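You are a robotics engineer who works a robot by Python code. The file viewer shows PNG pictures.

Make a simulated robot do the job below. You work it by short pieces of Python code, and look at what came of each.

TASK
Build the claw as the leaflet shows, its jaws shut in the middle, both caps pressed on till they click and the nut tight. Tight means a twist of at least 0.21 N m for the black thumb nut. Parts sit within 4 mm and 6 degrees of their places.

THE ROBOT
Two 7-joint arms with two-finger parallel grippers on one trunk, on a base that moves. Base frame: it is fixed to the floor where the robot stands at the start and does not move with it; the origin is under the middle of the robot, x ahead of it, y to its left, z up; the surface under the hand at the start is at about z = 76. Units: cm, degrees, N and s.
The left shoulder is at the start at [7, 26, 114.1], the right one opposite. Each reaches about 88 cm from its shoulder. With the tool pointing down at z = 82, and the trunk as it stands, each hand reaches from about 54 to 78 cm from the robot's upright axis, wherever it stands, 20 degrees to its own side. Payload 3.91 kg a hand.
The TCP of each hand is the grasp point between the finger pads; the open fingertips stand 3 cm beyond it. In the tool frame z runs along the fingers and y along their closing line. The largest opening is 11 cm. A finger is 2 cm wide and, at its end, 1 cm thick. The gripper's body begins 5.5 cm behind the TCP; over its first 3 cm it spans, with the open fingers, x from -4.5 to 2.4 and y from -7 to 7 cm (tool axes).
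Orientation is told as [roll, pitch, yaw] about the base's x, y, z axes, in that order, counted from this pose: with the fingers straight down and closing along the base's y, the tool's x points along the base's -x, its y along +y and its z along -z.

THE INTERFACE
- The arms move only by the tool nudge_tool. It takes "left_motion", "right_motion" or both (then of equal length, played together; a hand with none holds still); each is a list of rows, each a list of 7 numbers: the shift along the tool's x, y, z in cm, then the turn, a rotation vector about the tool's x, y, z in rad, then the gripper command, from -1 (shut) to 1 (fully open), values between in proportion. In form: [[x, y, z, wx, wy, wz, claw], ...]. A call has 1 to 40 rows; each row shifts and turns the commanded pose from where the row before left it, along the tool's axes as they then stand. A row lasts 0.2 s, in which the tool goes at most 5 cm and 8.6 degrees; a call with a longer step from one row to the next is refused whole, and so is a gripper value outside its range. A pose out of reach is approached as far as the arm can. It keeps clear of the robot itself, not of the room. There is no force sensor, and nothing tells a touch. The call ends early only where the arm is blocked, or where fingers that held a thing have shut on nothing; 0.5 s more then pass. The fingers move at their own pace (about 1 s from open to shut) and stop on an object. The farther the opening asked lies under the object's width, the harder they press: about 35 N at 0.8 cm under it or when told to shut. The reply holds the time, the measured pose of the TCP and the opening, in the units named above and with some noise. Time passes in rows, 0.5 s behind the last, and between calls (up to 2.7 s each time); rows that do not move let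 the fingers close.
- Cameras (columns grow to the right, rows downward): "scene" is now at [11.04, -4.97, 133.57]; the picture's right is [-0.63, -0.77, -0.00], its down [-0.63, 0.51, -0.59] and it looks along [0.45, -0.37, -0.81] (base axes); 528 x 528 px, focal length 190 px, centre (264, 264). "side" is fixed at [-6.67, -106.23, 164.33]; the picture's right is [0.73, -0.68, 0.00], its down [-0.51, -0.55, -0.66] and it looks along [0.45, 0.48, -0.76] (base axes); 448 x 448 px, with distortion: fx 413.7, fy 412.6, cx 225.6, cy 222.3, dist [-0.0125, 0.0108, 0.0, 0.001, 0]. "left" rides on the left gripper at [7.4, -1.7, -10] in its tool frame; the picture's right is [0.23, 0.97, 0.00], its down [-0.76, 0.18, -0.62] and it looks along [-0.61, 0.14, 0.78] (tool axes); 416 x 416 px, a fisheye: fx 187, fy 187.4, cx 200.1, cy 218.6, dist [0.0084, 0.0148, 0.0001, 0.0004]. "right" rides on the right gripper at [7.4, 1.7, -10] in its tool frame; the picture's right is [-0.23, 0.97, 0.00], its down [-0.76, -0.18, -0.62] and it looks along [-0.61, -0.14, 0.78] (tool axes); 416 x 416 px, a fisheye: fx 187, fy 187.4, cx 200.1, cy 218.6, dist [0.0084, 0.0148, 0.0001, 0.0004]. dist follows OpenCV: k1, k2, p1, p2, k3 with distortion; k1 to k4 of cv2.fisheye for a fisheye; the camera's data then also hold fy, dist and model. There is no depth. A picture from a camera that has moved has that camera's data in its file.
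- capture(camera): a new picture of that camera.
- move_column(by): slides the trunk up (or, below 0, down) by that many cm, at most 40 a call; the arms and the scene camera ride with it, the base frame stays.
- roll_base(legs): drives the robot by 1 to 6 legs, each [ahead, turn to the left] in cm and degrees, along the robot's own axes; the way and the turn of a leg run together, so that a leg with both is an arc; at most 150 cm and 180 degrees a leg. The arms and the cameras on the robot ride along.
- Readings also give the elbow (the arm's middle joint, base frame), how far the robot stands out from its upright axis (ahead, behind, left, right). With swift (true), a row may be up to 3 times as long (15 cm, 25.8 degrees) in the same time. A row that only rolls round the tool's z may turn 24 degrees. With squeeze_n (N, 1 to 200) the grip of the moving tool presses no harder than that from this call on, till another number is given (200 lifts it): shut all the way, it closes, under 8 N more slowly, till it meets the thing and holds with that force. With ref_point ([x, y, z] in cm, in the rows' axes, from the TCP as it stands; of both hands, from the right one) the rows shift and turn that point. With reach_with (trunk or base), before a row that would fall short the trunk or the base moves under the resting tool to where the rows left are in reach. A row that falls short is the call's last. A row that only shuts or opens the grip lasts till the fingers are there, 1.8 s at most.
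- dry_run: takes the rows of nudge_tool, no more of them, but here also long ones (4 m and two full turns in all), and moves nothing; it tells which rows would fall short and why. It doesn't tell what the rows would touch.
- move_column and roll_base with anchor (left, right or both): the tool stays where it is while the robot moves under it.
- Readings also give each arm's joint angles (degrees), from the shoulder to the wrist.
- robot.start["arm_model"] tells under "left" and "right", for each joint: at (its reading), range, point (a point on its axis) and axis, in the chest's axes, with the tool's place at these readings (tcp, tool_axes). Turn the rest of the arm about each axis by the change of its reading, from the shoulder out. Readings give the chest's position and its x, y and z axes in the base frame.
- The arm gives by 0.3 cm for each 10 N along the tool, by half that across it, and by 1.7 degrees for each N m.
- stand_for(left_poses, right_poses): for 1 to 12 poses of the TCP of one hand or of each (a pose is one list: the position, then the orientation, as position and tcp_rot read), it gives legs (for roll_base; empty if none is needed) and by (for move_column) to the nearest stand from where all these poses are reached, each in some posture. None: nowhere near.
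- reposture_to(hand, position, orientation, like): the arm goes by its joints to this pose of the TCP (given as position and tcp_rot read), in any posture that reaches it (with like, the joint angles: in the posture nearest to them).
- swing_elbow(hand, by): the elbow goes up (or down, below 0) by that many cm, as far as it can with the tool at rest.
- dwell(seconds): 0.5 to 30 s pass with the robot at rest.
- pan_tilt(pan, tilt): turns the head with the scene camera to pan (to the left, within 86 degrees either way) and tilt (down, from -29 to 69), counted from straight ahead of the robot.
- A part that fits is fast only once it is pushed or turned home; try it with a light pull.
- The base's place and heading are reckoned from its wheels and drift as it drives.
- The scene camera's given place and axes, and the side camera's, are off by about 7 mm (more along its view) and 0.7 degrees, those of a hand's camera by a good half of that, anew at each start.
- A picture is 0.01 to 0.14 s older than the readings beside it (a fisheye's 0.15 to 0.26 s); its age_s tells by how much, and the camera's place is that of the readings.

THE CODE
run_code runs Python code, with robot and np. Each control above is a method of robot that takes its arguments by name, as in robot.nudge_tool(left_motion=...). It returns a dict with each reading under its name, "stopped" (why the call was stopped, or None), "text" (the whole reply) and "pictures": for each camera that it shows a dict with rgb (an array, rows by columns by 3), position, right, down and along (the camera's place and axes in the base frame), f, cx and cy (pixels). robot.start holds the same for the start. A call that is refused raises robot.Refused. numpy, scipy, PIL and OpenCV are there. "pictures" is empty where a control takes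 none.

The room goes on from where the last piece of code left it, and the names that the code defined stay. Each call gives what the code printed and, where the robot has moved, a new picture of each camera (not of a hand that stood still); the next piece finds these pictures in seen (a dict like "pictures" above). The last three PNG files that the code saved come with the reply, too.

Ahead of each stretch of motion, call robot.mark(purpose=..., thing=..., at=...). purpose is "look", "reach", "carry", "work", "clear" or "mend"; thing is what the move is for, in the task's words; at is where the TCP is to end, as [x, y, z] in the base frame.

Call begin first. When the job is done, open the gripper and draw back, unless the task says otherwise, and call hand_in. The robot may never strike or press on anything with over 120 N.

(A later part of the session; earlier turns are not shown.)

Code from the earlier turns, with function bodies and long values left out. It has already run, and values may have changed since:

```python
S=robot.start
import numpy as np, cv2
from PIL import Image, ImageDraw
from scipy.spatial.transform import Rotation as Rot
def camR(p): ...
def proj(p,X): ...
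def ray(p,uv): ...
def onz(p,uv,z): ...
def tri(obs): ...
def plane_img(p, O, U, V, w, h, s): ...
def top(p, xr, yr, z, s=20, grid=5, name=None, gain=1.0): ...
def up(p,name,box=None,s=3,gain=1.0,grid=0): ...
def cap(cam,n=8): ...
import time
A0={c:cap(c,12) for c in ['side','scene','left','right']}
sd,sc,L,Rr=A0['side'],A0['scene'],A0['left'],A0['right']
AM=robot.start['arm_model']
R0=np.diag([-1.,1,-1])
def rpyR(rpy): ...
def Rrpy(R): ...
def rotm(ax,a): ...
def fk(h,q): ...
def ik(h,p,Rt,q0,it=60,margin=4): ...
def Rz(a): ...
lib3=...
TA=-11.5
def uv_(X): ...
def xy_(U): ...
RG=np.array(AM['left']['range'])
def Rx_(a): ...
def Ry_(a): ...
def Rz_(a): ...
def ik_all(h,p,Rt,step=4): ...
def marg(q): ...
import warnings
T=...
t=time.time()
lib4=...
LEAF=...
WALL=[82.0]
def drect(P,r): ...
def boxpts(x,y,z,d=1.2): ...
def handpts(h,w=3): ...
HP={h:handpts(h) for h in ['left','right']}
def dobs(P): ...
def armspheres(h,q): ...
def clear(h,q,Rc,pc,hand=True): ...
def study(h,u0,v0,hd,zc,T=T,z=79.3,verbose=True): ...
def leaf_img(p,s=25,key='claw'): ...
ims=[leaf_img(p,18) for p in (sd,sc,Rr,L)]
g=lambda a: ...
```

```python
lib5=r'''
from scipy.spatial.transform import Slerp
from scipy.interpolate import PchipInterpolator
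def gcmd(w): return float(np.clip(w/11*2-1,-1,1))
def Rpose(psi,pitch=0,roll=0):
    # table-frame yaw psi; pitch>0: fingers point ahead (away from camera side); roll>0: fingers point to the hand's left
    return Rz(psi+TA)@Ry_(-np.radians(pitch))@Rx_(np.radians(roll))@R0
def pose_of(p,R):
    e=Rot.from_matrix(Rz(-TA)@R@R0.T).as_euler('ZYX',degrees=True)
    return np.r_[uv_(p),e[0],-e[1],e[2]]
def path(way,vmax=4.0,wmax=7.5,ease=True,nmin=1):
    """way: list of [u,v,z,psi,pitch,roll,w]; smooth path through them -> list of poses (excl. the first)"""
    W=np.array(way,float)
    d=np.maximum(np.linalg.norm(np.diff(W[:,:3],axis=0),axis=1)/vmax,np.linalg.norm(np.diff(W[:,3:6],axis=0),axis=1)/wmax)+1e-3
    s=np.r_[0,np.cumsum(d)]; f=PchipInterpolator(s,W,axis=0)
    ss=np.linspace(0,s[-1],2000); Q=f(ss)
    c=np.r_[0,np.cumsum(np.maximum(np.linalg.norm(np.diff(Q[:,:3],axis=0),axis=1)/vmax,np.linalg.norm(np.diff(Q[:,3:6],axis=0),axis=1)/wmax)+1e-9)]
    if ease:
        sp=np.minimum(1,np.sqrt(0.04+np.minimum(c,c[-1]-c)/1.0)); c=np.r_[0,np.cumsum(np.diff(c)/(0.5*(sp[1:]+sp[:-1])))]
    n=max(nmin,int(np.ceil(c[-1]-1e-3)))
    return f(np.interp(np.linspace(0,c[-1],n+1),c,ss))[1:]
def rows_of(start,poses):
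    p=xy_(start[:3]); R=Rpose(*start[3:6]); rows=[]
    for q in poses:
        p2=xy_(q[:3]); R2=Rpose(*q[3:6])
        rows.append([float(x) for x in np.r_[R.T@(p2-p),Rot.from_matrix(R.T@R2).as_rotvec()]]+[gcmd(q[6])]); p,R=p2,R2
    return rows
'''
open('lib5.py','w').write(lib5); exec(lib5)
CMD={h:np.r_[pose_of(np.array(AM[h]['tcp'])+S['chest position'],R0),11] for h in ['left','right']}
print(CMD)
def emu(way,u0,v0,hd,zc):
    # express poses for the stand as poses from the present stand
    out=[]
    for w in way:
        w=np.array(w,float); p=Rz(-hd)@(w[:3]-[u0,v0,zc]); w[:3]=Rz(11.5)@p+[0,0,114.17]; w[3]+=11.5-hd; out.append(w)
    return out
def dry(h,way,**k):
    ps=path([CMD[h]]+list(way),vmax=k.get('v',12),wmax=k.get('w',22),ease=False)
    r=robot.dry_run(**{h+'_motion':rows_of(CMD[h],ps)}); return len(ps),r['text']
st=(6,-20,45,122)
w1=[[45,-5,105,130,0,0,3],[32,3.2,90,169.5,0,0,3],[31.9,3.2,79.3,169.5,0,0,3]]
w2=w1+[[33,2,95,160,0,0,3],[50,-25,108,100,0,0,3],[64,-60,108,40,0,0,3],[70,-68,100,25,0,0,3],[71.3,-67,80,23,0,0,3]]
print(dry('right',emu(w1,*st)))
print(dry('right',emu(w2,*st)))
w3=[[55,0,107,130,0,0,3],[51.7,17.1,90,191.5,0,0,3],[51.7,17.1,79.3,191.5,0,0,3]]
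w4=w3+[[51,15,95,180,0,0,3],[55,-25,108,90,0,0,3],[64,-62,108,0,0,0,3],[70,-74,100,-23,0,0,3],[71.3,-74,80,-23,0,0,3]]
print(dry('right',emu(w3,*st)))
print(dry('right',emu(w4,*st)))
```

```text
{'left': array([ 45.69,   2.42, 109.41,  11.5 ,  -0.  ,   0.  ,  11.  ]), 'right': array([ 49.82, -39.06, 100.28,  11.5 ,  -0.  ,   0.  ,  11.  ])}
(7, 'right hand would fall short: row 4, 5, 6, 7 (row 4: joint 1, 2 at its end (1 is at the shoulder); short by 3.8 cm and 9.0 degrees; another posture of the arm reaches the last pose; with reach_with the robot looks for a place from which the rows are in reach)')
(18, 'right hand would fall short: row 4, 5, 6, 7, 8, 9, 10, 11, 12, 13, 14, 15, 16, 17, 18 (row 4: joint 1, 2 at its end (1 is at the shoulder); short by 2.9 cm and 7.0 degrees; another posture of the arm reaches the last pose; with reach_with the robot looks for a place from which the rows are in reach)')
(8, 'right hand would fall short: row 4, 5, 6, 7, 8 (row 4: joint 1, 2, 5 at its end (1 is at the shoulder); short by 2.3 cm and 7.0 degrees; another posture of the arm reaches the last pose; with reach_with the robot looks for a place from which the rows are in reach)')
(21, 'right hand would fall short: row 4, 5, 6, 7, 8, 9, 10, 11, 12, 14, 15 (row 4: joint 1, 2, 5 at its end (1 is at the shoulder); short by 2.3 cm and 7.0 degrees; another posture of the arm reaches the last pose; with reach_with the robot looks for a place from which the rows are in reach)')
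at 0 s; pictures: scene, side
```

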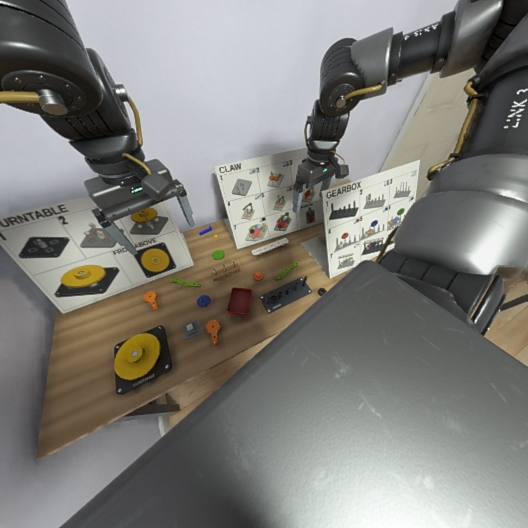

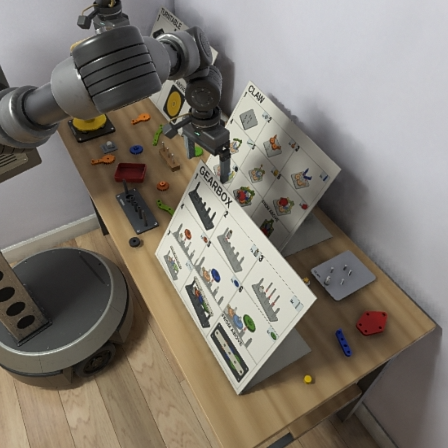

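```python
def swivel(h,el,W):
    sh=np.array([6.98,26.03 if h=='left' else -26.03,0]); d=W-sh; d/=np.linalg.norm(d)
    upv=np.array([0,0,1.])-d*d[2]; upv/=np.linalg.norm(upv); lf=np.cross(upv,d)
    return np.degrees(np.arctan2((el-sh)@lf,(el-sh)@upv))
for dz in [-43,-14]:
  for dist in [40,55]:
    print('dz',dz,'dist',dist)
    for az in [45,30,15,0,-15,-30,-45,-60,-75,-90,-105,-120]:
        p=np.array([6.98,-26.03,dz])+Rz(az)@[dist,0,0]
        o=ik_all('right',p,Rz(az+180)@R0,2); s=''
        for nm,f in [('A-',lambda q:q[2]<-75),('mid',lambda q:abs(q[2])<=75),('A+',lambda q:q[2]>75)]:
            oo=[k for k in o if f(k[0]) and marg(k[0])>3 and abs(swivel('right',k[1],k[3]))<110]
            if oo:
                sw=[swivel('right',k[1],k[3]) for k in oo]; b=max(oo,key=lambda k:marg(k[0]))
                s+=' %s sw[%d,%d] best %d m%d %s;'%(nm,min(sw),max(sw),swivel('right',b[1],b[3]),marg(b[0]),b[0][:6].round().astype(int))
        print(az,s)
```

```text
dz -43 dist 40
45  A- sw[-72,-37] best -65 m14 [  80   -8 -114  102  -70  -15];
30  A- sw[-72,-32] best -52 m23 [  87    3 -123  103  -58  -10];
15  A- sw[-72,-37] best -52 m24 [  87   18 -123  103  -58  -10];
0  A- sw[-72,-37] best -52 m25 [  87   33 -122  103  -58  -10];
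-15  A- sw[-72,-37] best -52 m26 [  86   48 -120  103  -58  -10]; A+ sw[37,58] best 42 m9 [ 93 -13 134 104  47  -7];
-30  A- sw[-65,-42] best -52 m26 [  84   63 -118  103  -58  -10]; mid sw[-72,-72] best -72 m7 [ 54  64 -74 101 -76 -17]; A+ sw[32,72] best 52 m20 [ 87  -3 123 103  58 -10];
-45  A- sw[-58,-42] best -52 m26 [  76   78 -110  103  -58  -10]; mid sw[-72,-65] best -65 m14 [ 38  77 -61 102 -70 -15]; A+ sw[32,72] best 52 m22 [ 87  12 124 103  58 -10];
-60  A- sw[-47,-47] best -47 m31 [  73   91 -111  104  -52   -8]; mid sw[-72,0] best -42 m35 [-30  94 -14 104 -47  -7]; A+ sw[22,72] best 52 m22 [ 87  27 125 103  58 -10];
-75  A- sw[-72,-27] best -32 m39 [ 45 101 -99 105 -36  -4]; mid sw[-72,13] best -22 m38 [  9 102 -73 106 -26  -3]; A+ sw[-13,72] best 52 m20 [ 86  42 126 103  58 -10];
-90  A- sw[-72,8] best -8 m37 [  25  106 -105  106  -10   -1]; mid sw[13,22] best 13 m30 [-36 107 -69 106  15  -1]; A+ sw[8,72] best 18 m30 [134  71 116 106  20  -2];
-105  A- sw[-65,32] best 27 m38 [-26 101 -95 105  31  -3]; mid sw[37,37] best 37 m3 [-62 102 -69 105  41  -5]; A+ sw[27,72] best 37 m35 [118  78 111 105  41  -5];
-120  A- sw[-32,-22] best -27 m6 [  77  141 -141  105  -31   -3]; A+ sw[47,47] best 47 m31 [107  89 111 104  52  -8];
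dz -43 dist 55
45 
30  A- sw[-74,-26] best -57 m13 [  78   -9 -108   55  -70    0];
15  A- sw[-74,-28] best -44 m24 [  85    4 -122   60  -59   11];
0  A- sw[-74,-28] best -44 m25 [  84   19 -121   60  -59   11]; A+ sw[28,51] best 30 m7 [ 91 -15 139  65  44  19];
-15  A- sw[-70,-28] best -44 m25 [  84   34 -119   60  -59   11]; mid sw[-74,-74] best -74 m3 [ 67  34 -73  49 -80 -16]; A+ sw[28,74] best 41 m19 [ 86  -3 125  61  56  12];
-30  A- sw[-67,-28] best -41 m26 [  84   48 -121   61  -56   12]; mid sw[-74,-70] best -70 m5 [ 64  48 -71  51 -78 -13]; A+ sw[26,74] best 44 m23 [ 85  11 123  60  59  11];
-45  A- sw[-60,-30] best -41 m27 [  81   63 -117   61  -56   12]; mid sw[-74,-63] best -63 m9 [ 58  63 -70  53 -74  -6]; A+ sw[26,74] best 46 m22 [ 83  26 123  59  61   9];
-60  A- sw[-49,-30] best -39 m30 [  76   77 -114   62  -54   14]; mid sw[-74,-51] best -51 m18 [ 48  77 -72  57 -66   5]; A+ sw[24,74] best 46 m22 [ 82  40 125  59  61   9];
-75  mid sw[-74,0] best -30 m40 [ -7  91 -42  65 -44  19]; A+ sw[20,74] best 49 m19 [ 77  55 127  58  63   7];
-90  A- sw[-74,5] best 0 m49 [  0  98 -90  70   0  28]; mid sw[-74,16] best 7 m36 [-29  98 -71  70  11  27]; A+ sw[3,74] best 11 m29 [138  81 117  69  17  26];
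-105  A- sw[-74,30] best -49 m19 [ 103  125 -127   58  -63    7]; mid sw[-74,-70] best -74 m3 [-61  50  70  49 -80 -16];
-120  A- sw[-74,63] best 51 m18 [ -48   77 -108   57   66    5]; mid sw[51,74] best 51 m18 [132 103  72  57  66   5]; A+ sw[30,49] best 39 m30 [104 103 114  62  54  14];
dz -14 dist 40
45  A- sw[-57,-8] best -44 m19 [ 126   -4 -102  118  -60   24];
30  A- sw[-57,-16] best -34 m25 [ 133    5 -121  119  -47   26];
15  A- sw[-57,-25] best -44 m23 [ 128   20 -120  118  -60   24];
0  A- sw[-57,-34] best -44 m16 [ 133   32 -131  118  -60   24]; mid sw[-57,-57] best -57 m3 [-57 143  66 117 -75  22];
-15  A- sw[-57,-57] best -57 m8 [ 132   49 -126  117  -75   22]; mid sw[-57,-44] best -44 m8 [-39 138  36 118 -60  24]; A+ sw[25,34] best 34 m7 [135 -16 132 119  47  26];
-30  mid sw[-57,-34] best -44 m17 [-25 130  17 118 -60  24]; A+ sw[16,57] best 34 m18 [133  -5 121 119  47  26];
-45  mid sw[-57,-25] best -44 m21 [ -7 126  -6 118 -60  24]; A+ sw[0,57] best 34 m25 [133   6 111 119  47  26];
-60  mid sw[-57,-25] best -44 m20 [ 14 127 -32 118 -60  24]; A+ sw[0,57] best 34 m25 [135  17 100 119  47  26];
-75  mid sw[-57,-25] best -44 m14 [ 31 133 -54 118 -60  24]; A+ sw[8,57] best 34 m25 [140  27  88 119  47  26];
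-90  A- sw[44,57] best 57 m8 [ -54  138 -114  117   75   22]; mid sw[-57,57] best 44 m23 [138  38  70 118  60  24]; A+ sw[16,25] best 25 m14 [156  34  78 119  35  27];
-105  A- sw[25,57] best 44 m14 [ -31  133 -126  118   60   24]; mid sw[25,57] best 44 m20 [149  47  54 118  60  24];
-120  A- sw[25,34] best 25 m7 [  -1  139 -139  119   35   27]; mid sw[44,57] best 57 m8 [158  62  27 117  75  22];
dz -14 dist 55
45  A- sw[-44,-41] best -44 m3 [ 115  -20 -101   73  -79   29];
30  A- sw[-44,-12] best -35 m15 [ 119   -7 -117   76  -67   35];
15  A- sw[-44,-21] best -32 m19 [ 121    5 -128   77  -63   37];
0  A- sw[-44,-28] best -35 m14 [ 121   19 -132   76  -67   35]; A+ sw[28,38] best 30 m6 [124 -17 139  78  59  39];
-15  A- sw[-44,-35] best -38 m10 [ 123   32 -137   75  -70   34]; A+ sw[21,44] best 32 m18 [121  -5 128  77  63  37];
-30  A- sw[-44,-41] best -44 m5 [ 126   47 -138   73  -79   29]; mid sw[-44,-23] best -38 m11 [-50 136  32  75 -70  34]; A+ sw[12,44] best 30 m24 [122   8 123  78  59  39];
-45  mid sw[-44,-8] best -32 m18 [-35 128   7  77 -63  37]; A+ sw[1,44] best 28 m28 [126  21 116  79  55  40];
-60  mid sw[-44,8] best -30 m23 [-15 123 -20  78 -59  39]; A+ sw[-14,44] best 23 m35 [134  33 109  81  48  42];
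-75  A- sw[10,44] best 38 m11 [-49 135 -94  75  70  34]; mid sw[-44,8] best -30 m24 [  8 122 -47  78 -59  39]; A+ sw[-1,44] best 28 m28 [139  44  92  79  55  40];
-90  A- sw[-23,44] best 32 m20 [ -31  126 -109   77   63   37]; mid sw[-44,44] best 32 m20 [149  54  71  77  63  37]; A+ sw[14,23] best 23 m12 [157  51  76  81  48  42];
-105  A- sw[-44,44] best 21 m19 [  -2  127 -127   81   44   43]; mid sw[38,44] best 41 m5 [164  63  41  74  74  31];
-120  A- sw[-8,14] best 6 m9 [  24  137 -137   84   15   48];
at 0 s; pictures: none, as the robot has not moved
```

```python
def study(h,u0,v0,hd,zc,T,z=79.3,verbose=True):
    res={}; Rc=Rz(hd); pc=np.array([u0,v0,zc])
    for n,t in T.items():
        u,v,ps=t[:3]
        p=Rc.T@(np.array([u,v,z])-pc); Rt=Rz(-hd-TA)@Rpose(*t[2:])
        o=[s for s in ik_all(h,p,Rt,2) if s[0][2]<-60 and s[0][1]<85 and s[1][2]+zc>108]
        if o:
            k=max(o,key=lambda s:marg(s[0])); res[n]=k[0]; sw=[swivel(h,s[1],s[3]) for s in o]
            if verbose: a,b=clear(h,k[0],Rc,pc); print(n,'sw[%d,%d]'%(min(sw),max(sw)),'m%.0f'%marg(k[0]),k[0].round(),'elbow',(Rc@k[1]+pc).round(),'arm %.1f %s hand %.1f %s'%(a+b))
        elif verbose: print(n,'none')
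    return res
TP=dict(GL=(71.5,-67.1,23),GR=(71.4,-73.8,-23),L2=(58.2,-84.5,68),LL=(74,-68.6,23),LR=(74,-72.4,-23),JL=(74.5,-67.1,-16),JR=(74.5,-73.9,16),CL=(76.2,-67.7,0),CR=(76.2,-73.3,0),C2=(46,-86.9,90),CV=(67,-84,190),CVp=(68.5,-70.5,0),Np=(65.3,-70.5,0),Np2=(65.3,-70.5,90),Np3=(65.3,-70.5,180),Np4=(65.3,-70.5,270))
TL=dict(G1=(31.9,3.2,169.5),G2=(51.7,17.1,191.5),L1=(76.8,-9,-80),J1=(53.5,4.5,53),J2=(43,-29.5,98),C1=(70.5,-10.7,0),N=(29.5,-33.3,180))
for z in [80,107.5]:
    print('plate',z); study('right',10,-33,10,126,TP,z)
for z in [79.3,107.5]:
    print('left',z); study('right',10,-33,55,126,TL,z)
print(); study('right',10,-33,10,126,TL,79.3);
```

```text
plate 80
GL sw[-81,-27] m28 [  81.   43. -119.   71.  -54.    5.  108.] elbow [ 54. -76. 120.] arm 2.7 claw hand 3.0 claw
GR sw[-76,-28] m28 [  79.   48. -117.   65.  -55.    7.  144.] elbow [ 52. -79. 119.] arm 5.1 wall hand 4.2 wall
L2 sw[-63,-33] m32 [  75.   73. -114.   86.  -52.   -2.   46.] elbow [ 41. -90. 121.] arm 5.9 gear hand 9.5 gear
LL sw[-79,-26] m28 [  80.   40. -118.   61.  -56.    9.  102.] elbow [ 55. -74. 119.] arm 2.5 wall hand 1.6 wall
LR sw[-75,-24] m28 [  78.   43. -116.   57.  -56.   10.  142.] elbow [ 54. -76. 119.] arm 2.4 wall hand 1.6 wall
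JL sw[-79,-26] m28 [  80.   39. -118.   60.  -56.    9.  142.] elbow [ 55. -73. 119.] arm 2.1 wall hand 1.6 wall
JR sw[-72,-24] m28 [  78.   43. -116.   53.  -56.   12.  100.] elbow [ 54. -76. 118.] arm 1.9 wall hand 1.6 wall
CL sw[-74,-24] m27 [  79.   36. -118.   52.  -57.   13.  122.] elbow [ 56. -72. 118.] arm 0.3 wall hand 1.3 wall
CR sw[-59,-21] m27 [  77.   39. -117.   45.  -57.   16.  114.] elbow [ 55. -73. 118.] arm 0.2 wall hand 1.3 wall
C2 none
CV sw[-70,-26] m30 [  77.   59. -116.   65.  -54.    9.  -80.] elbow [ 47. -84. 120.] arm 9.3 wall hand 4.6 wall
CVp sw[-81,-32] m28 [  79.   50. -114.   77.  -56.    0.  128.] elbow [ 51. -80. 120.] arm 6.5 claw hand 5.6 claw
Np sw[-81,-33] m29 [  80.   54. -117.   86.  -55.   -3.  132.] elbow [ 50. -82. 120.] arm 7.4 claw hand 5.6 claw
Np2 sw[-81,-33] m29 [  80.   54. -117.   86.  -55.   -3.   42.] elbow [ 50. -82. 120.] arm 7.4 claw hand 6.9 claw
Np3 sw[-81,-33] m29 [  80.   54. -117.   86.  -55.   -3.  -48.] elbow [ 50. -82. 120.] arm 7.4 claw hand 5.6 claw
Np4 sw[-81,-33] m29 [  80.   54. -117.   86.  -55.   -3. -138.] elbow [ 50. -82. 120.] arm 7.4 claw hand 1.6 claw
plate 107.5
GL sw[-58,-39] m13 [ 123.   45. -134.   89.  -71.   23.  116.] elbow [ 50. -78. 139.] arm 5.3 wall hand 4.1 wall
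GR sw[-54,-41] m9 [ 122.   51. -134.   83.  -75.   22.  150.] elbow [ 49. -81. 138.] arm 5.2 wall hand 4.2 wall
L2 none
LL sw[-52,-37] m11 [ 121.   43. -136.   80.  -70.   26.  110.] elbow [ 51. -77. 139.] arm 2.7 wall hand 1.6 wall
LR sw[-50,-39] m9 [ 121.   45. -138.   77.  -71.   27.  150.] elbow [ 51. -78. 139.] arm 2.6 wall hand 1.6 wall
JL sw[-52,-37] m13 [ 120.   41. -134.   79.  -71.   26.  150.] elbow [ 52. -76. 139.] arm 2.2 wall hand 1.6 wall
JR sw[-52,-38] m9 [ 119.   46. -134.   72.  -75.   25.  106.] elbow [ 51. -78. 138.] arm 2.0 wall hand 1.6 wall
CL sw[-52,-33] m13 [ 118.   39. -134.   73.  -71.   28.  130.] elbow [ 53. -74. 138.] arm 0.4 wall hand 1.3 wall
CR sw[-47,-33] m10 [ 117.   43. -134.   67.  -74.   28.  120.] elbow [ 52. -76. 137.] arm 0.3 wall hand 1.3 wall
C2 none
CV sw[-56,-51] m3 [ 132.   61. -144.   82.  -77.   21.  -76.] elbow [ 43. -86. 138.] arm 9.4 wall hand 4.6 wall
CVp sw[-56,-45] m10 [ 127.   51. -137.   95.  -71.   21.  138.] elbow [ 48. -81. 140.] arm 8.3 wall hand 9.0 wall
Np sw[-62,-53] m10 [ 130.   55. -137.  103.  -73.   18.  142.] elbow [ 46. -83. 139.] arm 11.6 wall hand 11.9 claw
Np2 sw[-62,-53] m10 [ 130.   55. -137.  103.  -73.   18.   52.] elbow [ 46. -83. 139.] arm 11.6 wall hand 10.9 wall
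Np3 sw[-62,-53] m10 [ 130.   55. -137.  103.  -73.   18.  -38.] elbow [ 46. -83. 139.] arm 11.6 wall hand 6.7 wall
Np4 sw[-62,-53] m10 [ 130.   55. -137.  103.  -73.   18. -128.] elbow [ 46. -83. 139.] arm 11.6 wall hand 10.9 wall
left 79.3
G1 sw[-83,-28] m16 [  76.   -7. -114.   83.  -67.  -11.   66.] elbow [ 50.  -9. 116.] arm 18.2 gear hand 23.3 turn
G2 none
L1 sw[-81,-26] m29 [  80.   35. -118.   62.  -55.    8. -104.] elbow [ 70. -28. 119.] arm 0.1 wall hand -1.3 wall
J1 sw[-88,-31] m20 [  78.   12. -113.   70.  -63.   -3.  152.] elbow [ 60. -15. 117.] arm 11.8 turn hand 5.0 turn
J2 sw[-47,-36] m6 [  74.   25. -140.  138.  -55.  -51.  150.] elbow [ 66. -23. 114.] arm 5.5 gear hand 0.3 gear
C1 sw[-87,-30] m8 [  89.   34. -138.   83.  -42.    4. -164.] elbow [ 70. -27. 123.] arm 1.4 claw hand 0.4 claw
N none
left 107.5
G1 sw[-62,-6] m18 [ 117.   -5. -107.  105.  -64.   21.   86.] elbow [ 50. -11. 142.] arm 20.5 gear hand 37.7 turn
G2 sw[-20,-13] m13 [ 110.  -10. -133.   50.  -65.   45.   16.] elbow [ 48.  -8. 137.] arm 20.5 gear hand 19.9 wall
L1 sw[-55,-36] m12 [ 120.   38. -135.   83.  -68.   26.  -94.] elbow [ 69. -31. 140.] arm 1.1 wall hand -1.2 wall
J1 sw[-57,-42] m6 [ 111.   16. -111.   91.  -75.   20.  166.] elbow [ 62. -18. 138.] arm 13.5 wall hand 19.0 turn
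J2 none
C1 sw[-59,-41] m12 [ 125.   40. -134.  101.  -65.   22. -160.] elbow [ 69. -34. 142.] arm 6.1 wall hand 6.8 claw
N none

G1 none
G2 none
L1 none
J1 none
J2 sw[-74,-31] m18 [  78.   -5. -123.  107.  -62.  -20.  112.] elbow [ 56. -46. 117.] arm 4.8 gear hand 0.3 gear
C1 none
N sw[-60,-60] m5 [  73.  -18. -132.  124.  -68.  -33.   62.] elbow [ 51. -38. 114.] arm 5.3 gear hand 3.1 gear
at 0 s; pictures: none, as the robot has not moved
```

```python
LOG=[]
def show(r):
    print('stopped',r['stopped'],'t',r.get('clock'))
    for h in ['left','right']:
        if h+'_position' in r:
            print(h,pose_of(np.array(r[h+'_position']),rpyR(r[h+'_tcp_rot'])),'w',r[h+'_grip_width'],'q',r[h+'_joint angles'],'el',uv_(r[h+'_elbow']).round())
    b=r['robot x, y, heading']; print('base',uv_([b[0],b[1],0])[:2],b[2]-TA,'chest z',r['chest position'][2])
    LOG.append({k:v for k,v in r.items() if k!='pictures'})
tg=xy_([10,-33,0]); ang=np.degrees(np.arctan2(tg[1],tg[0])); dist=np.hypot(*tg[:2]); print(ang,dist)
end=tg+Rz(ang)@[41,-48.2,112.2]
robot.mark(purpose='reach',thing='orange gear arm',at=[float(x) for x in end])
r=robot.move_column(by=12); show(r)
A1={c:cap(c,3) for c in ['right','left','scene','side']}
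r=robot.roll_base(legs=[[0,float(ang)],[float(dist),0]]); show(r); print(r['text'])
```

```text
-84.64160123226172 34.48187929913334
stopped None t 2.1
left [ 45.73   2.38 121.16  11.5   -0.1    0.2 ] w 11.0 q [139.1, -11.7, -117.3, 88.7, -50.7, 48.6, -164.0] el [ 28.  22. 153.]
right [ 49.81 -39.28 112.18  11.5   -0.1    0.  ] w 11.0 q [-23.9, 126.2, 17.2, 116.4, -64.6, 24.2, 135.1] el [ 30. -51. 146.]
base [ 0.15 -0.03] 11.6 chest z 126.22
stopped None t 8.4
left [ 13.84 -79.29 121.28 -75.4   -0.1   -0.  ] w 11.0 q [139.2, -11.7, -117.3, 88.6, -50.7, 48.8, -164.1] el [ 32. -61. 153.]
right [-27.45 -85.66 112.09 -75.4   -0.1   -0.1 ] w 11.0 q [-23.8, 126.3, 17.2, 116.5, -64.6, 24.2, 135.2] el [-41. -66. 146.]
base [  9.2  -33.84] -75.6 chest z 126.17
clock: 8.4
left_position: [-2.25, -80.46, 121.28]
left_tcp_rot: [0.0, 0.1, -86.9]
left_grip_width: 11.0
left_joint angles: [139.2, -11.7, -117.3, 88.6, -50.7, 48.8, -164.1]
left_elbow: [19.56, -65.76, 152.52]
right_position: [-43.98, -78.47, 112.09]
right_tcp_rot: [-0.1, 0.1, -86.9]
right_grip_width: 11.0
right_joint angles: [-23.8, 126.3, 17.2, 116.5, -64.6, 24.2, 135.2]
right_elbow: [-52.91, -56.85, 145.93]
trunk travel left (down, up): [-77.1, 16.9]
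robot x, y, heading: [2.27, -35.0, -87.1]
stands out: [50.5, 28.4, 32.7, 64.4]
chest position: [1.98, -35.1, 126.17]
chest axes: [[0.0545, -0.9985, -0.0017], [0.9985, 0.0545, 0.0004], [-0.0003, -0.0017, 1.0]]
head pan, tilt: [-39.3, 54.1]
at 8 s; pictures: scene, right, left, side
```

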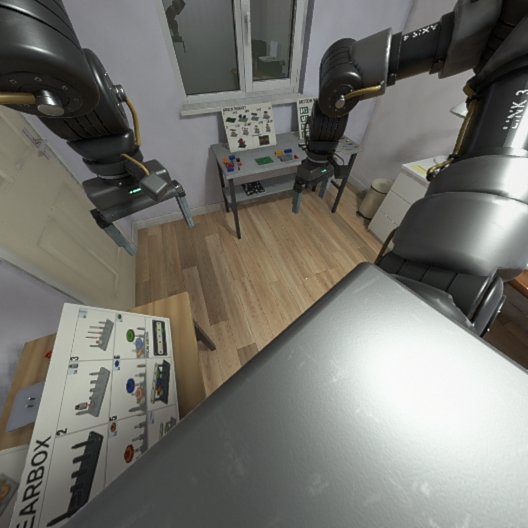

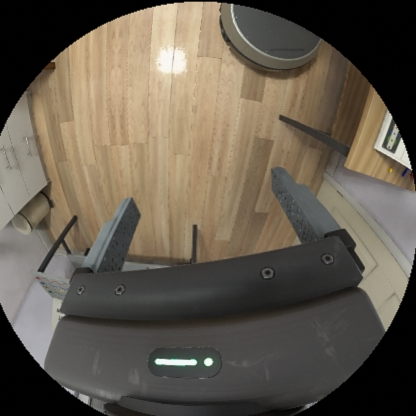

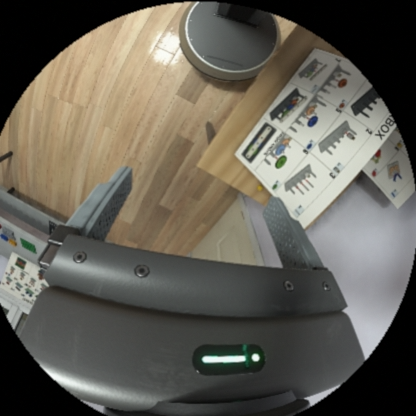

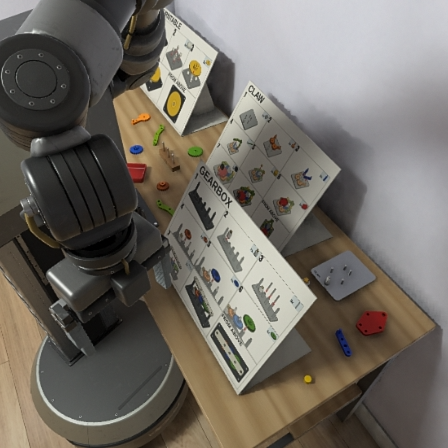

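```python
A2={c:cap(c,4) for c in ['left','scene','side']}
def base_of(r):
    b=r['robot x, y, heading']; return np.r_[uv_([b[0],b[1],0])[:2],b[2]-TA]
def meas(r,h): return pose_of(np.array(r[h+'_position']),rpyR(r[h+'_tcp_rot']))
B=base_of(r)
CMD['left']=np.r_[meas(r,'left')[:4],0,0,11]; CMD['right']=np.r_[meas(r,'right')[:4],0,0,11]
def rob2tab(x,y,z,yaw,w,B): 
    p=Rz(B[2])@[x,y,z]+[B[0],B[1],0]; return np.r_[p,yaw+B[2],0,0,w]
wl=[rob2tab(42,35,118,75,11,B)]
print(dry('left',wl,v=4,w=7.5))
ps=path([CMD['left']]+wl); print(len(ps))
robot.mark(purpose='clear',thing='room for the right arm',at=[float(x) for x in xy_(wl[-1][:3])])
r=robot.nudge_tool(left_motion=rows_of(CMD['left'],ps)); CMD['left']=ps[-1]; show(r); print(CMD['left'], r['pictures'].keys())
q=study('right',B[0],B[1],57,126.2,dict(G1=(31.9,3.2,169.5)),108.5)['G1']
pr=Rz(-57)@np.array([31.9-B[0],3.2-B[1],108.5]); tgt=rob2tab(*pr,169.5-57,11,B); print(pr,tgt)
robot.mark(purpose='reach',thing='orange gear arm',at=[float(x) for x in xy_(tgt[:3])])
try:
    r=robot.reposture_to(hand='right',position=[float(x) for x in xy_(tgt[:3])],orientation=[0,0,float(tgt[3]+TA)],like=[float(x) for x in q]); CMD['right']=tgt; show(r)
except robot.Refused as e: print('refused',e)
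```

```text
(11, 'every row is in reach')
12
stopped None t 11.2
left [ 53.43 -65.65 118.03  -0.8    0.1   -0.1 ] w 11.0 q [144.9, 47.0, -130.1, 123.4, -74.2, 30.8, -127.6] el [ 66. -44. 147.]
right [-27.35 -85.6  112.23 -75.4    0.    -0.1 ] w 11.0 q [-23.8, 126.2, 17.2, 116.6, -64.6, 24.1, 135.2] el [-41. -66. 146.]
base [  9.2  -33.83] -75.6 chest z 126.17
[ 53.55 -65.82 118.    -0.6    0.     0.    11.  ] dict_keys([])
G1 sw[-59,-4] m21 [ 119.   -2. -110.  106.  -62.   22.   86.] elbow [ 49. -12. 144.] arm 20.9 gear hand 38.2 turn
[ 43.43   1.14 108.5 ] [ 21.11 -75.63 108.5   36.9    0.     0.    11.  ]
stopped None t 16.4
left [ 53.44 -65.61 118.06  -0.9    0.2   -0.1 ] w 11.0 q [145.0, 46.9, -130.1, 123.4, -74.2, 30.9, -127.6] el [ 65. -44. 148.]
right [ 21.05 -75.56 108.47  36.7    0.2   -0.1 ] w 11.0 q [119.8, -2.7, -110.9, 105.4, -60.5, 22.8, 86.6] el [ -2. -78. 144.]
base [  9.2  -33.84] -75.6 chest z 126.21
at 16 s; pictures: scene, right, left, side
```

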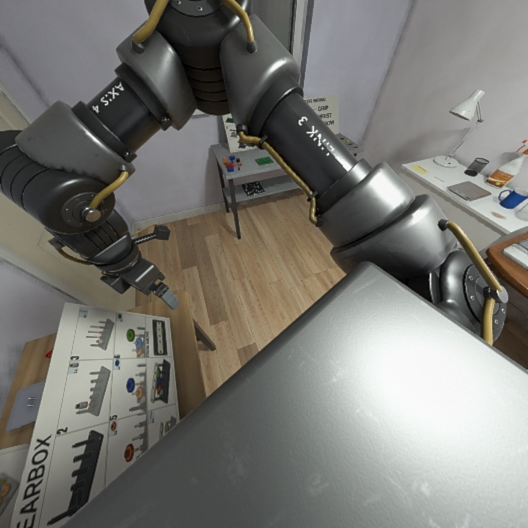

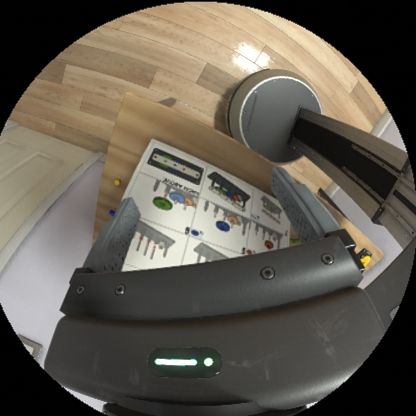

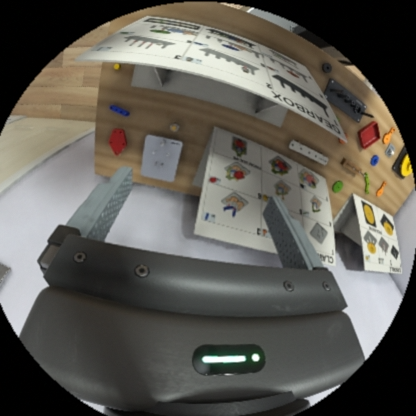

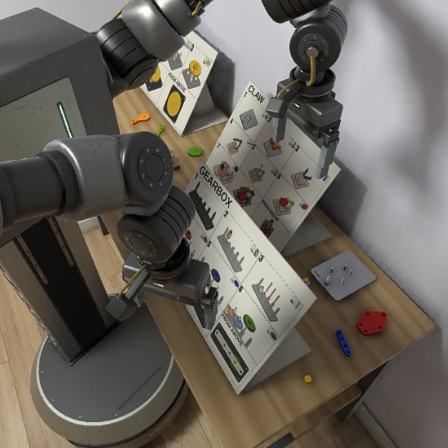

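```python
A3={c:cap(c,8) for c in ['left','right','side']}
up(A3['left'],'a.png',(90,50,270,250),6.5,gain=1.5,grid=10)
up(A3['left'],'b.png',(260,90,416,290),6.5,gain=1.5,grid=10)
Image.fromarray(g(np.vstack([leaf_img(A3['left'],25),leaf_img(A3['side'],25)]))).save('c.png')
for c in ['left','right']:
    p=A3[c]; R=Rpose(*CMD[c][3:6]); print(c,R.T@(p['position']-xy_(CMD[c][:3]))); print(np.round(camR(p)@R,4).tolist())
    for A,r_ in [(A0,S),(A1,LOG[0]),(A3,LOG[-1])]:
        R=rpyR(r_[c+'_tcp_rot']); print('  ',R.T@(A[c]['position']-r_[c+'_position']),np.round(camR(A[c])@R,4).tolist())
```

```text
left [ 7.32 -1.32 -9.99]
[[0.2219, 0.9751, 0.0014], [-0.761, 0.1741, -0.6249], [-0.6096, 0.1376, 0.7807]]
   [ 7.45 -1.6  -9.91] [[0.2282, 0.9736, 0.0019], [-0.7607, 0.1795, -0.6238], [-0.6077, 0.1409, 0.7816]]
   [  7.42  -1.73 -10.08] [[0.2279, 0.9737, 0.0033], [-0.7608, 0.1801, -0.6235], [-0.6076, 0.1396, 0.7819]]
   [ 7.17 -1.58 -9.95] [[0.227, 0.9739, -0.0011], [-0.7623, 0.177, -0.6226], [-0.6061, 0.1422, 0.7826]]
right [ 7.14  1.72 -9.81]
[[-0.2311, 0.9729, 0.0013], [-0.7604, -0.1798, -0.6241], [-0.607, -0.1453, 0.7813]]
   [ 7.12  1.8  -9.98] [[-0.2272, 0.9738, -0.0018], [-0.7617, -0.1789, -0.6227], [-0.6067, -0.1401, 0.7825]]
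   [ 7.31  1.79 -9.81] [[-0.2266, 0.974, 0.0001], [-0.7616, -0.1771, -0.6234], [-0.6071, -0.1414, 0.7819]]
   [ 7.1   1.58 -9.87] [[-0.2277, 0.9737, 0.0004], [-0.7632, -0.1782, -0.6211], [-0.6047, -0.1418, 0.7837]]
at 16 s; pictures: a.png, b.png, c.png
```

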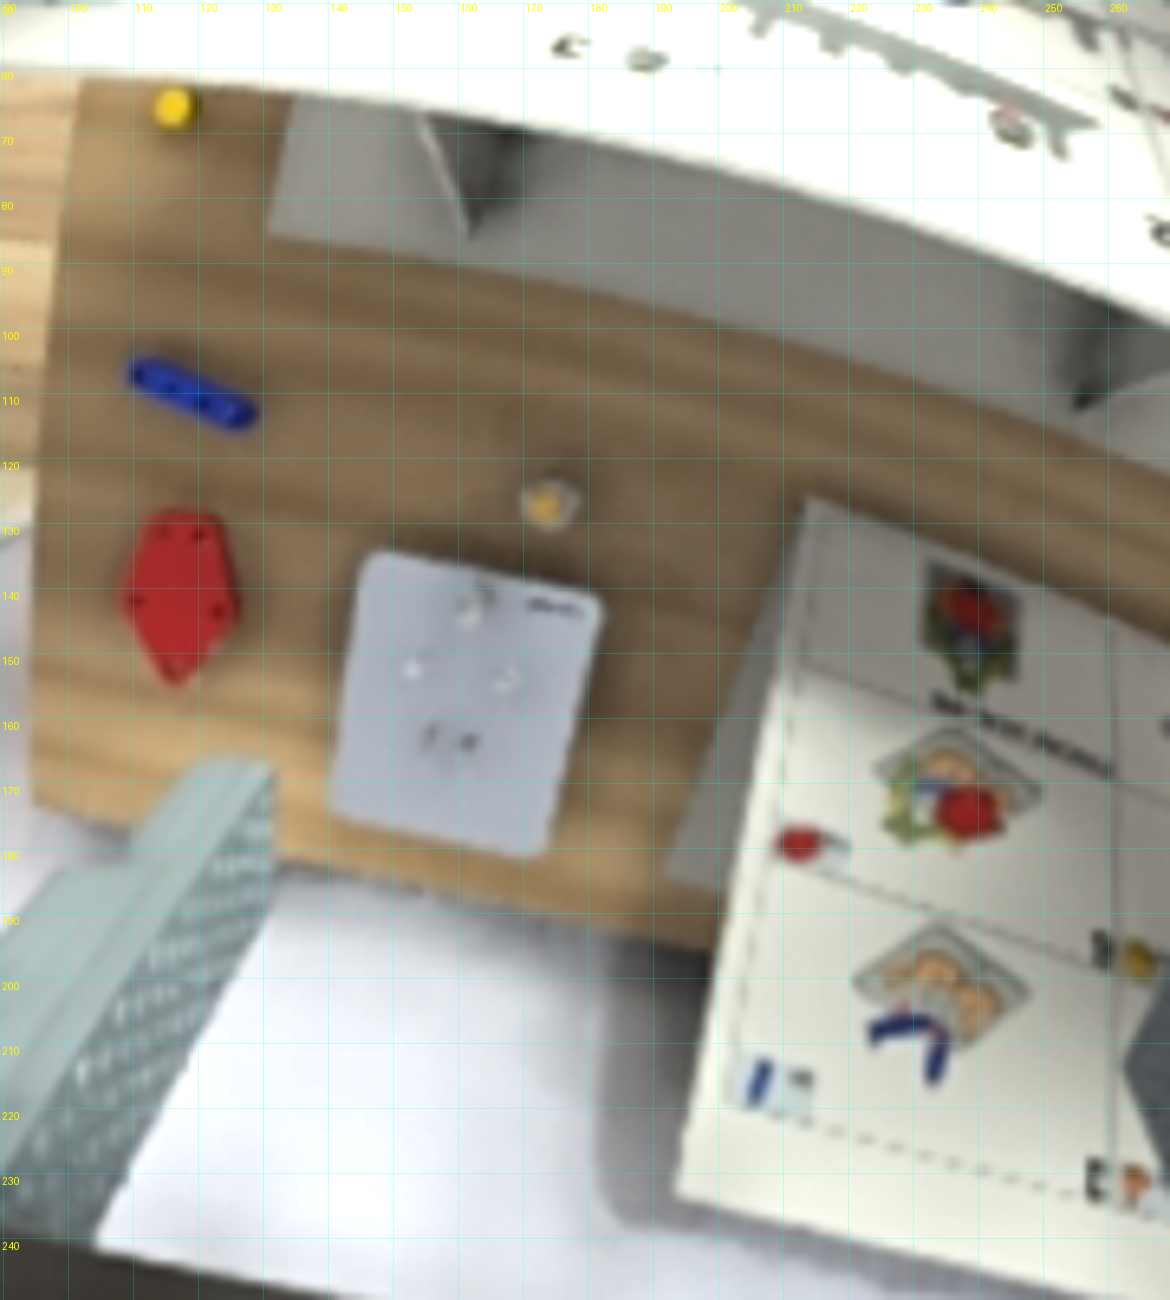

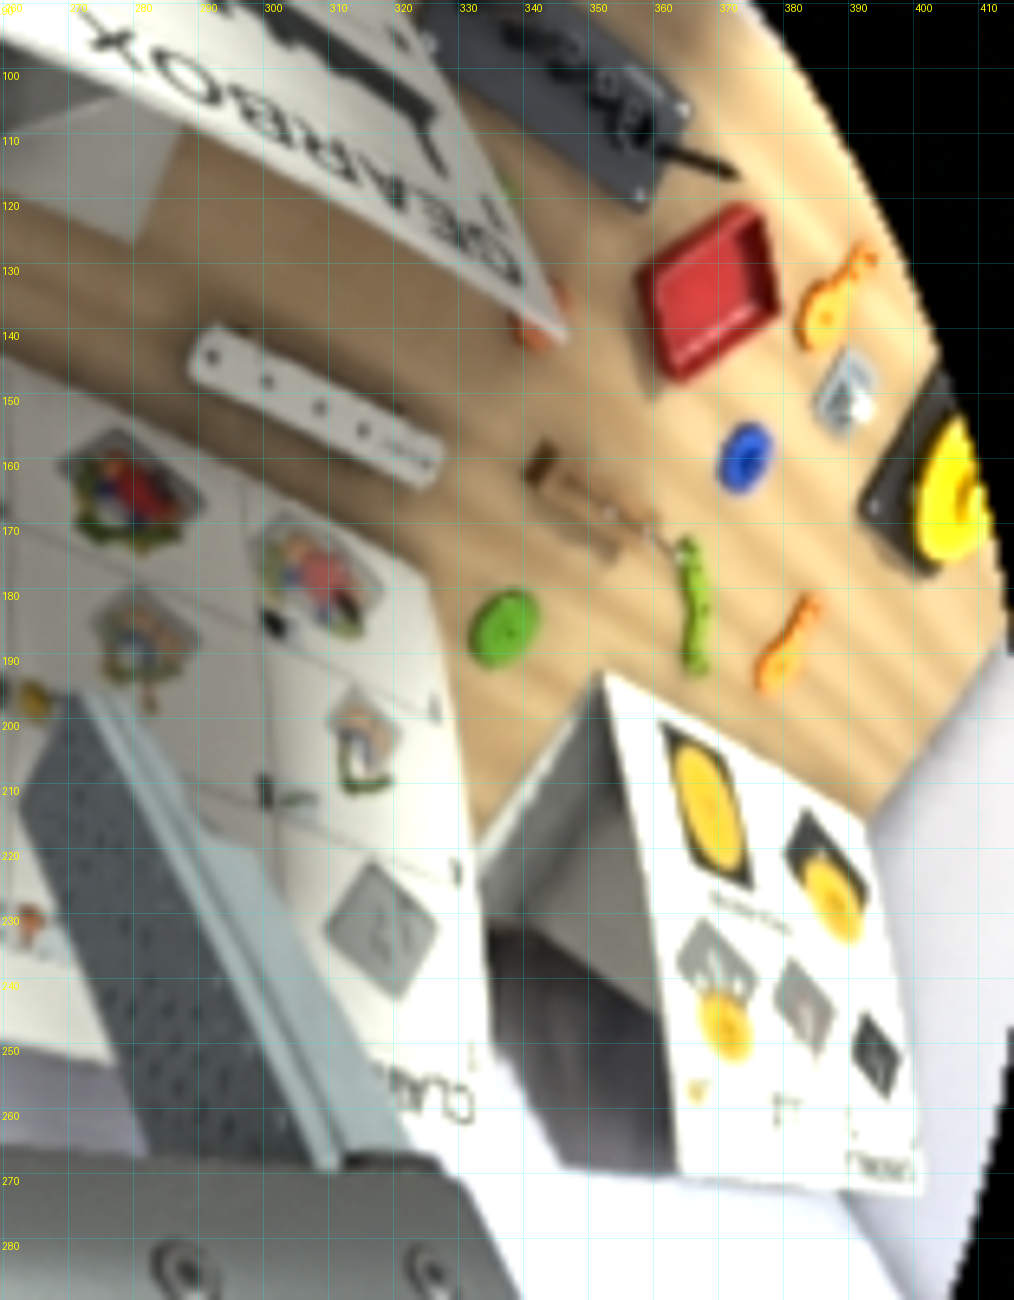

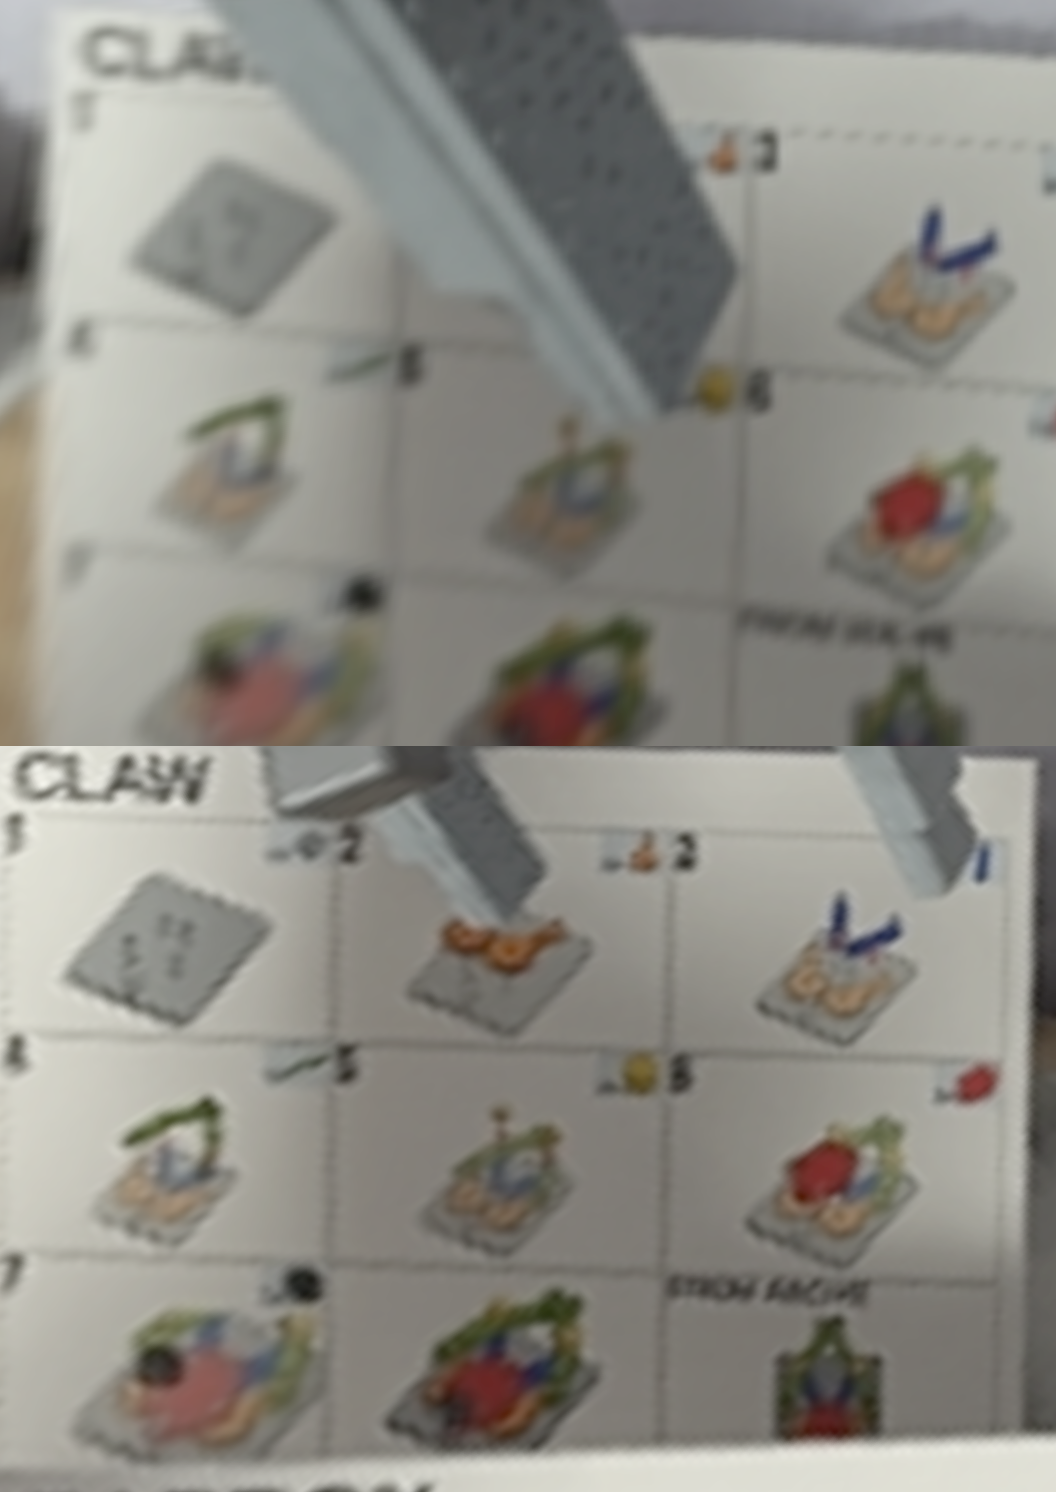

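```python
from scipy.optimize import least_squares
def T_(p,D=(0,0,0)):
    # camera data in table frame, with drift D=(du,dv,dth about (10,-33))
    q=dict(p); c=np.array([10,-33,0.]); R=Rz(D[2])
    q['position']=R@(uv_(p['position'])-c)+c+[D[0],D[1],0]
    for k in ['right','down','along']: q[k]=R@uv_(p[k])
    return q
obs={'sd':dict(plNL=(309,269),plFL=(348,248.5),plFR=(377,278),plNR=(336.5,302),clTR=(341,169),clTL=(249.5,80),clF=(332.5,236.5),gF=(311,350),tab=(435,325),c2=(307.3,378.3),gTL=(200.3,159),gTR=(316.5,297.5),gBL=(154.5,254),g1=(107.5,158),blue=(135.7,148.3)),
 'sc':dict(clTL=(214,165.5),gTL=(321,190.7),gTR=(419.5,159.5),gBL=(329.7,278),clBL=(237,248.7),green=(217.9,253.3),gFL=(299.5,243)),
 'L0':dict(clBL=(106,154.7),tBR=(169.3,179),g1=(219.3,83.2),blue=(199.3,122.5)),
 'L3':dict(plNR=(145.7,133.3),plNL=(183,141.3),plFL=(173.3,181.8),plFR=(140,174.9),clTR=(193.3,233.5),clF=(191.8,184.4),gF=(130.6,85.5),tab=(94.4,173),c2=(116.3,66),gTL=(346.9,141.5),clBL=(325,178.7),tBR=(352.4,192.9),g1=(386.6,138.4),gFL=(280,127.2),green=(337.8,186.6),blue=(374.6,160.3)),
 'R0':dict(gTL=(167.3,206),gBL=(188.3,34),gFL=(191,142.3),tBR=(355.5,191),green=(328.3,191.3),blue=(381,134.3))}
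cams=dict(sd=A0['side'],sc=A0['scene'],L0=A0['left'],L3=A3['left'],R0=A0['right'])
names=sorted({n for o in obs.values() for n in o})
X0=np.array([tri([(T_(cams[c]),o[n]) for c,o in obs.items() if n in o])[0] for n in names])
def pert(p,d):
    q=dict(p); R=camR(p); q['position']=p['position']+R.T@d[:3]
    q['right'],q['down'],q['along']=Rot.from_rotvec(np.radians(d[3:6])).as_matrix().T@R
    return q
def mk(x):
    e=dict(sd=x[0:6],sc=x[6:12],L0=x[12:18],L3=x[12:18],R0=x[18:24])
    return {c:pert(T_(cams[c],x[24:27] if c=='L3' else (0,0,0)),e[c]) for c in cams}
def res(x):
    C=mk(x); X=x[27:].reshape(-1,3); o_=[]
    for c,o in obs.items():
        for n,uv in o.items(): o_+=list((proj(C[c],X[names.index(n)])-uv)/0.7)
    s=np.r_[[.7]*6,[.7]*6,[.4]*6,[.4]*6,3,3,5]
    return np.r_[o_,x[:27]/s]
sol=least_squares(res,np.r_[np.zeros(27),X0.ravel()],loss='soft_l1'); x=sol.x
print(x[:24].reshape(4,6),x[24:27],np.sqrt(np.mean(sol.fun**2)))
LM={n:X for n,X in zip(names,x[27:].reshape(-1,3))}
for n in names: print(n,LM[n])
CB=mk(x); SD_E=x[:6]
for n,px,z in [('bb',(353,412.5),0),('bb',(381,447),0),('bbtop',(362,401),8),('bbtop',(398,447),8)]: print(n,onz(CB['sd'],px,z))
print('clBR',onz(CB['L3'],(213.8,126),76.3),'tTR',onz(CB['L3'],(364.3,270.4),101.5),'tTL',onz(CB['L3'],(401.8,273.3),101.5))
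```

```text
[[ 0.03 -0.03  0.13 -0.1  -0.04  0.03]
 [ 0.28 -0.17 -0.65  0.52  0.16 -0.09]
 [-0.05  0.1   0.13  0.07  0.12  0.17]
 [ 0.01 -0.15  0.01 -0.14 -0.03 -0.07]] [1.39 1.05 2.28] 0.24418092313089118
blue [45.15  2.   77.34]
c2 [ 45.71 -87.05  77.66]
clBL [ 60.67 -16.69  76.74]
clF [ 76.15 -60.09  76.77]
clTL [ 75.57 -18.   102.69]
clTR [ 72.13 -59.85 102.9 ]
g1 [35.43  2.07 77.36]
gBL [ 32.32 -40.37  76.85]
gF [ 50.58 -82.44  77.02]
gFL [ 51.47 -40.68  76.62]
gTL [ 47.36 -40.5  102.72]
gTR [ 46.65 -82.37 102.81]
green [61.28 -9.13 77.16]
plFL [ 76.13 -65.83  77.82]
plFR [ 76.25 -76.36  77.43]
plNL [ 63.24 -65.62  77.85]
plNR [ 63.19 -76.22  77.24]
tBR [61.14  0.97 76.6 ]
tab [ 78.84 -92.48  76.75]
bb [ 80.03 -89.68   0.  ]
bb [  80.49 -103.66    0.  ]
bbtop [ 82.39 -89.17   8.  ]
bbtop [  82.22 -106.74    8.  ]
clBR [ 57.27 -58.53  76.3 ] tTR [ 78.     4.35 101.5 ] tTL [ 78.51  48.95 101.5 ]
at 16 s; pictures: none, as the robot has not moved
```

```python
robot.mark(purpose='reach',thing='orange gear arm',at=[float(x) for x in xy_([31.9,3.2,108.5])])
def turn(a,ahead=0):
    global B,r
    r=robot.roll_base(legs=[[float(ahead),float(a)]]); show(r)
    B2=base_of(r)
    for h in CMD:
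        c=CMD[h].copy(); c[:3]=Rz(B2[2]-B[2])@(c[:3]-[B[0],B[1],0])+[B2[0],B2[1],0]; c[3]+=B2[2]-B[2]; CMD[h]=c
    B=B2; print('cmd',CMD['right'])
turn(130)
V={}
V['g1a']=cap('right',8); A4={'side':cap('side',4),'scene':cap('scene',4)}
up(V['g1a'],'a.png',None,3)
top(T_(V['g1a']),(22,66),(-16,26),77,25,2,'b.png')
```

```text
stopped None t 22.3
left [  2.28  20.81 118.16 132.1    0.3   -0.2 ] w 11.0 q [145.0, 46.9, -130.0, 123.4, -74.3, 30.9, -127.1] el [-22.  15. 148.]
right [ 31.52   3.69 108.41 169.5    0.1   -0.1 ] w 11.0 q [119.7, -2.7, -110.9, 105.3, -60.5, 22.8, 86.0] el [ 49. -11. 144.]
base [  8.98 -33.56] 57.1 chest z 126.21
cmd [ 31.61   3.52 108.5  169.6    0.     0.    11.  ]
at 22 s; pictures: scene, right, left, side, a.png, b.png
```

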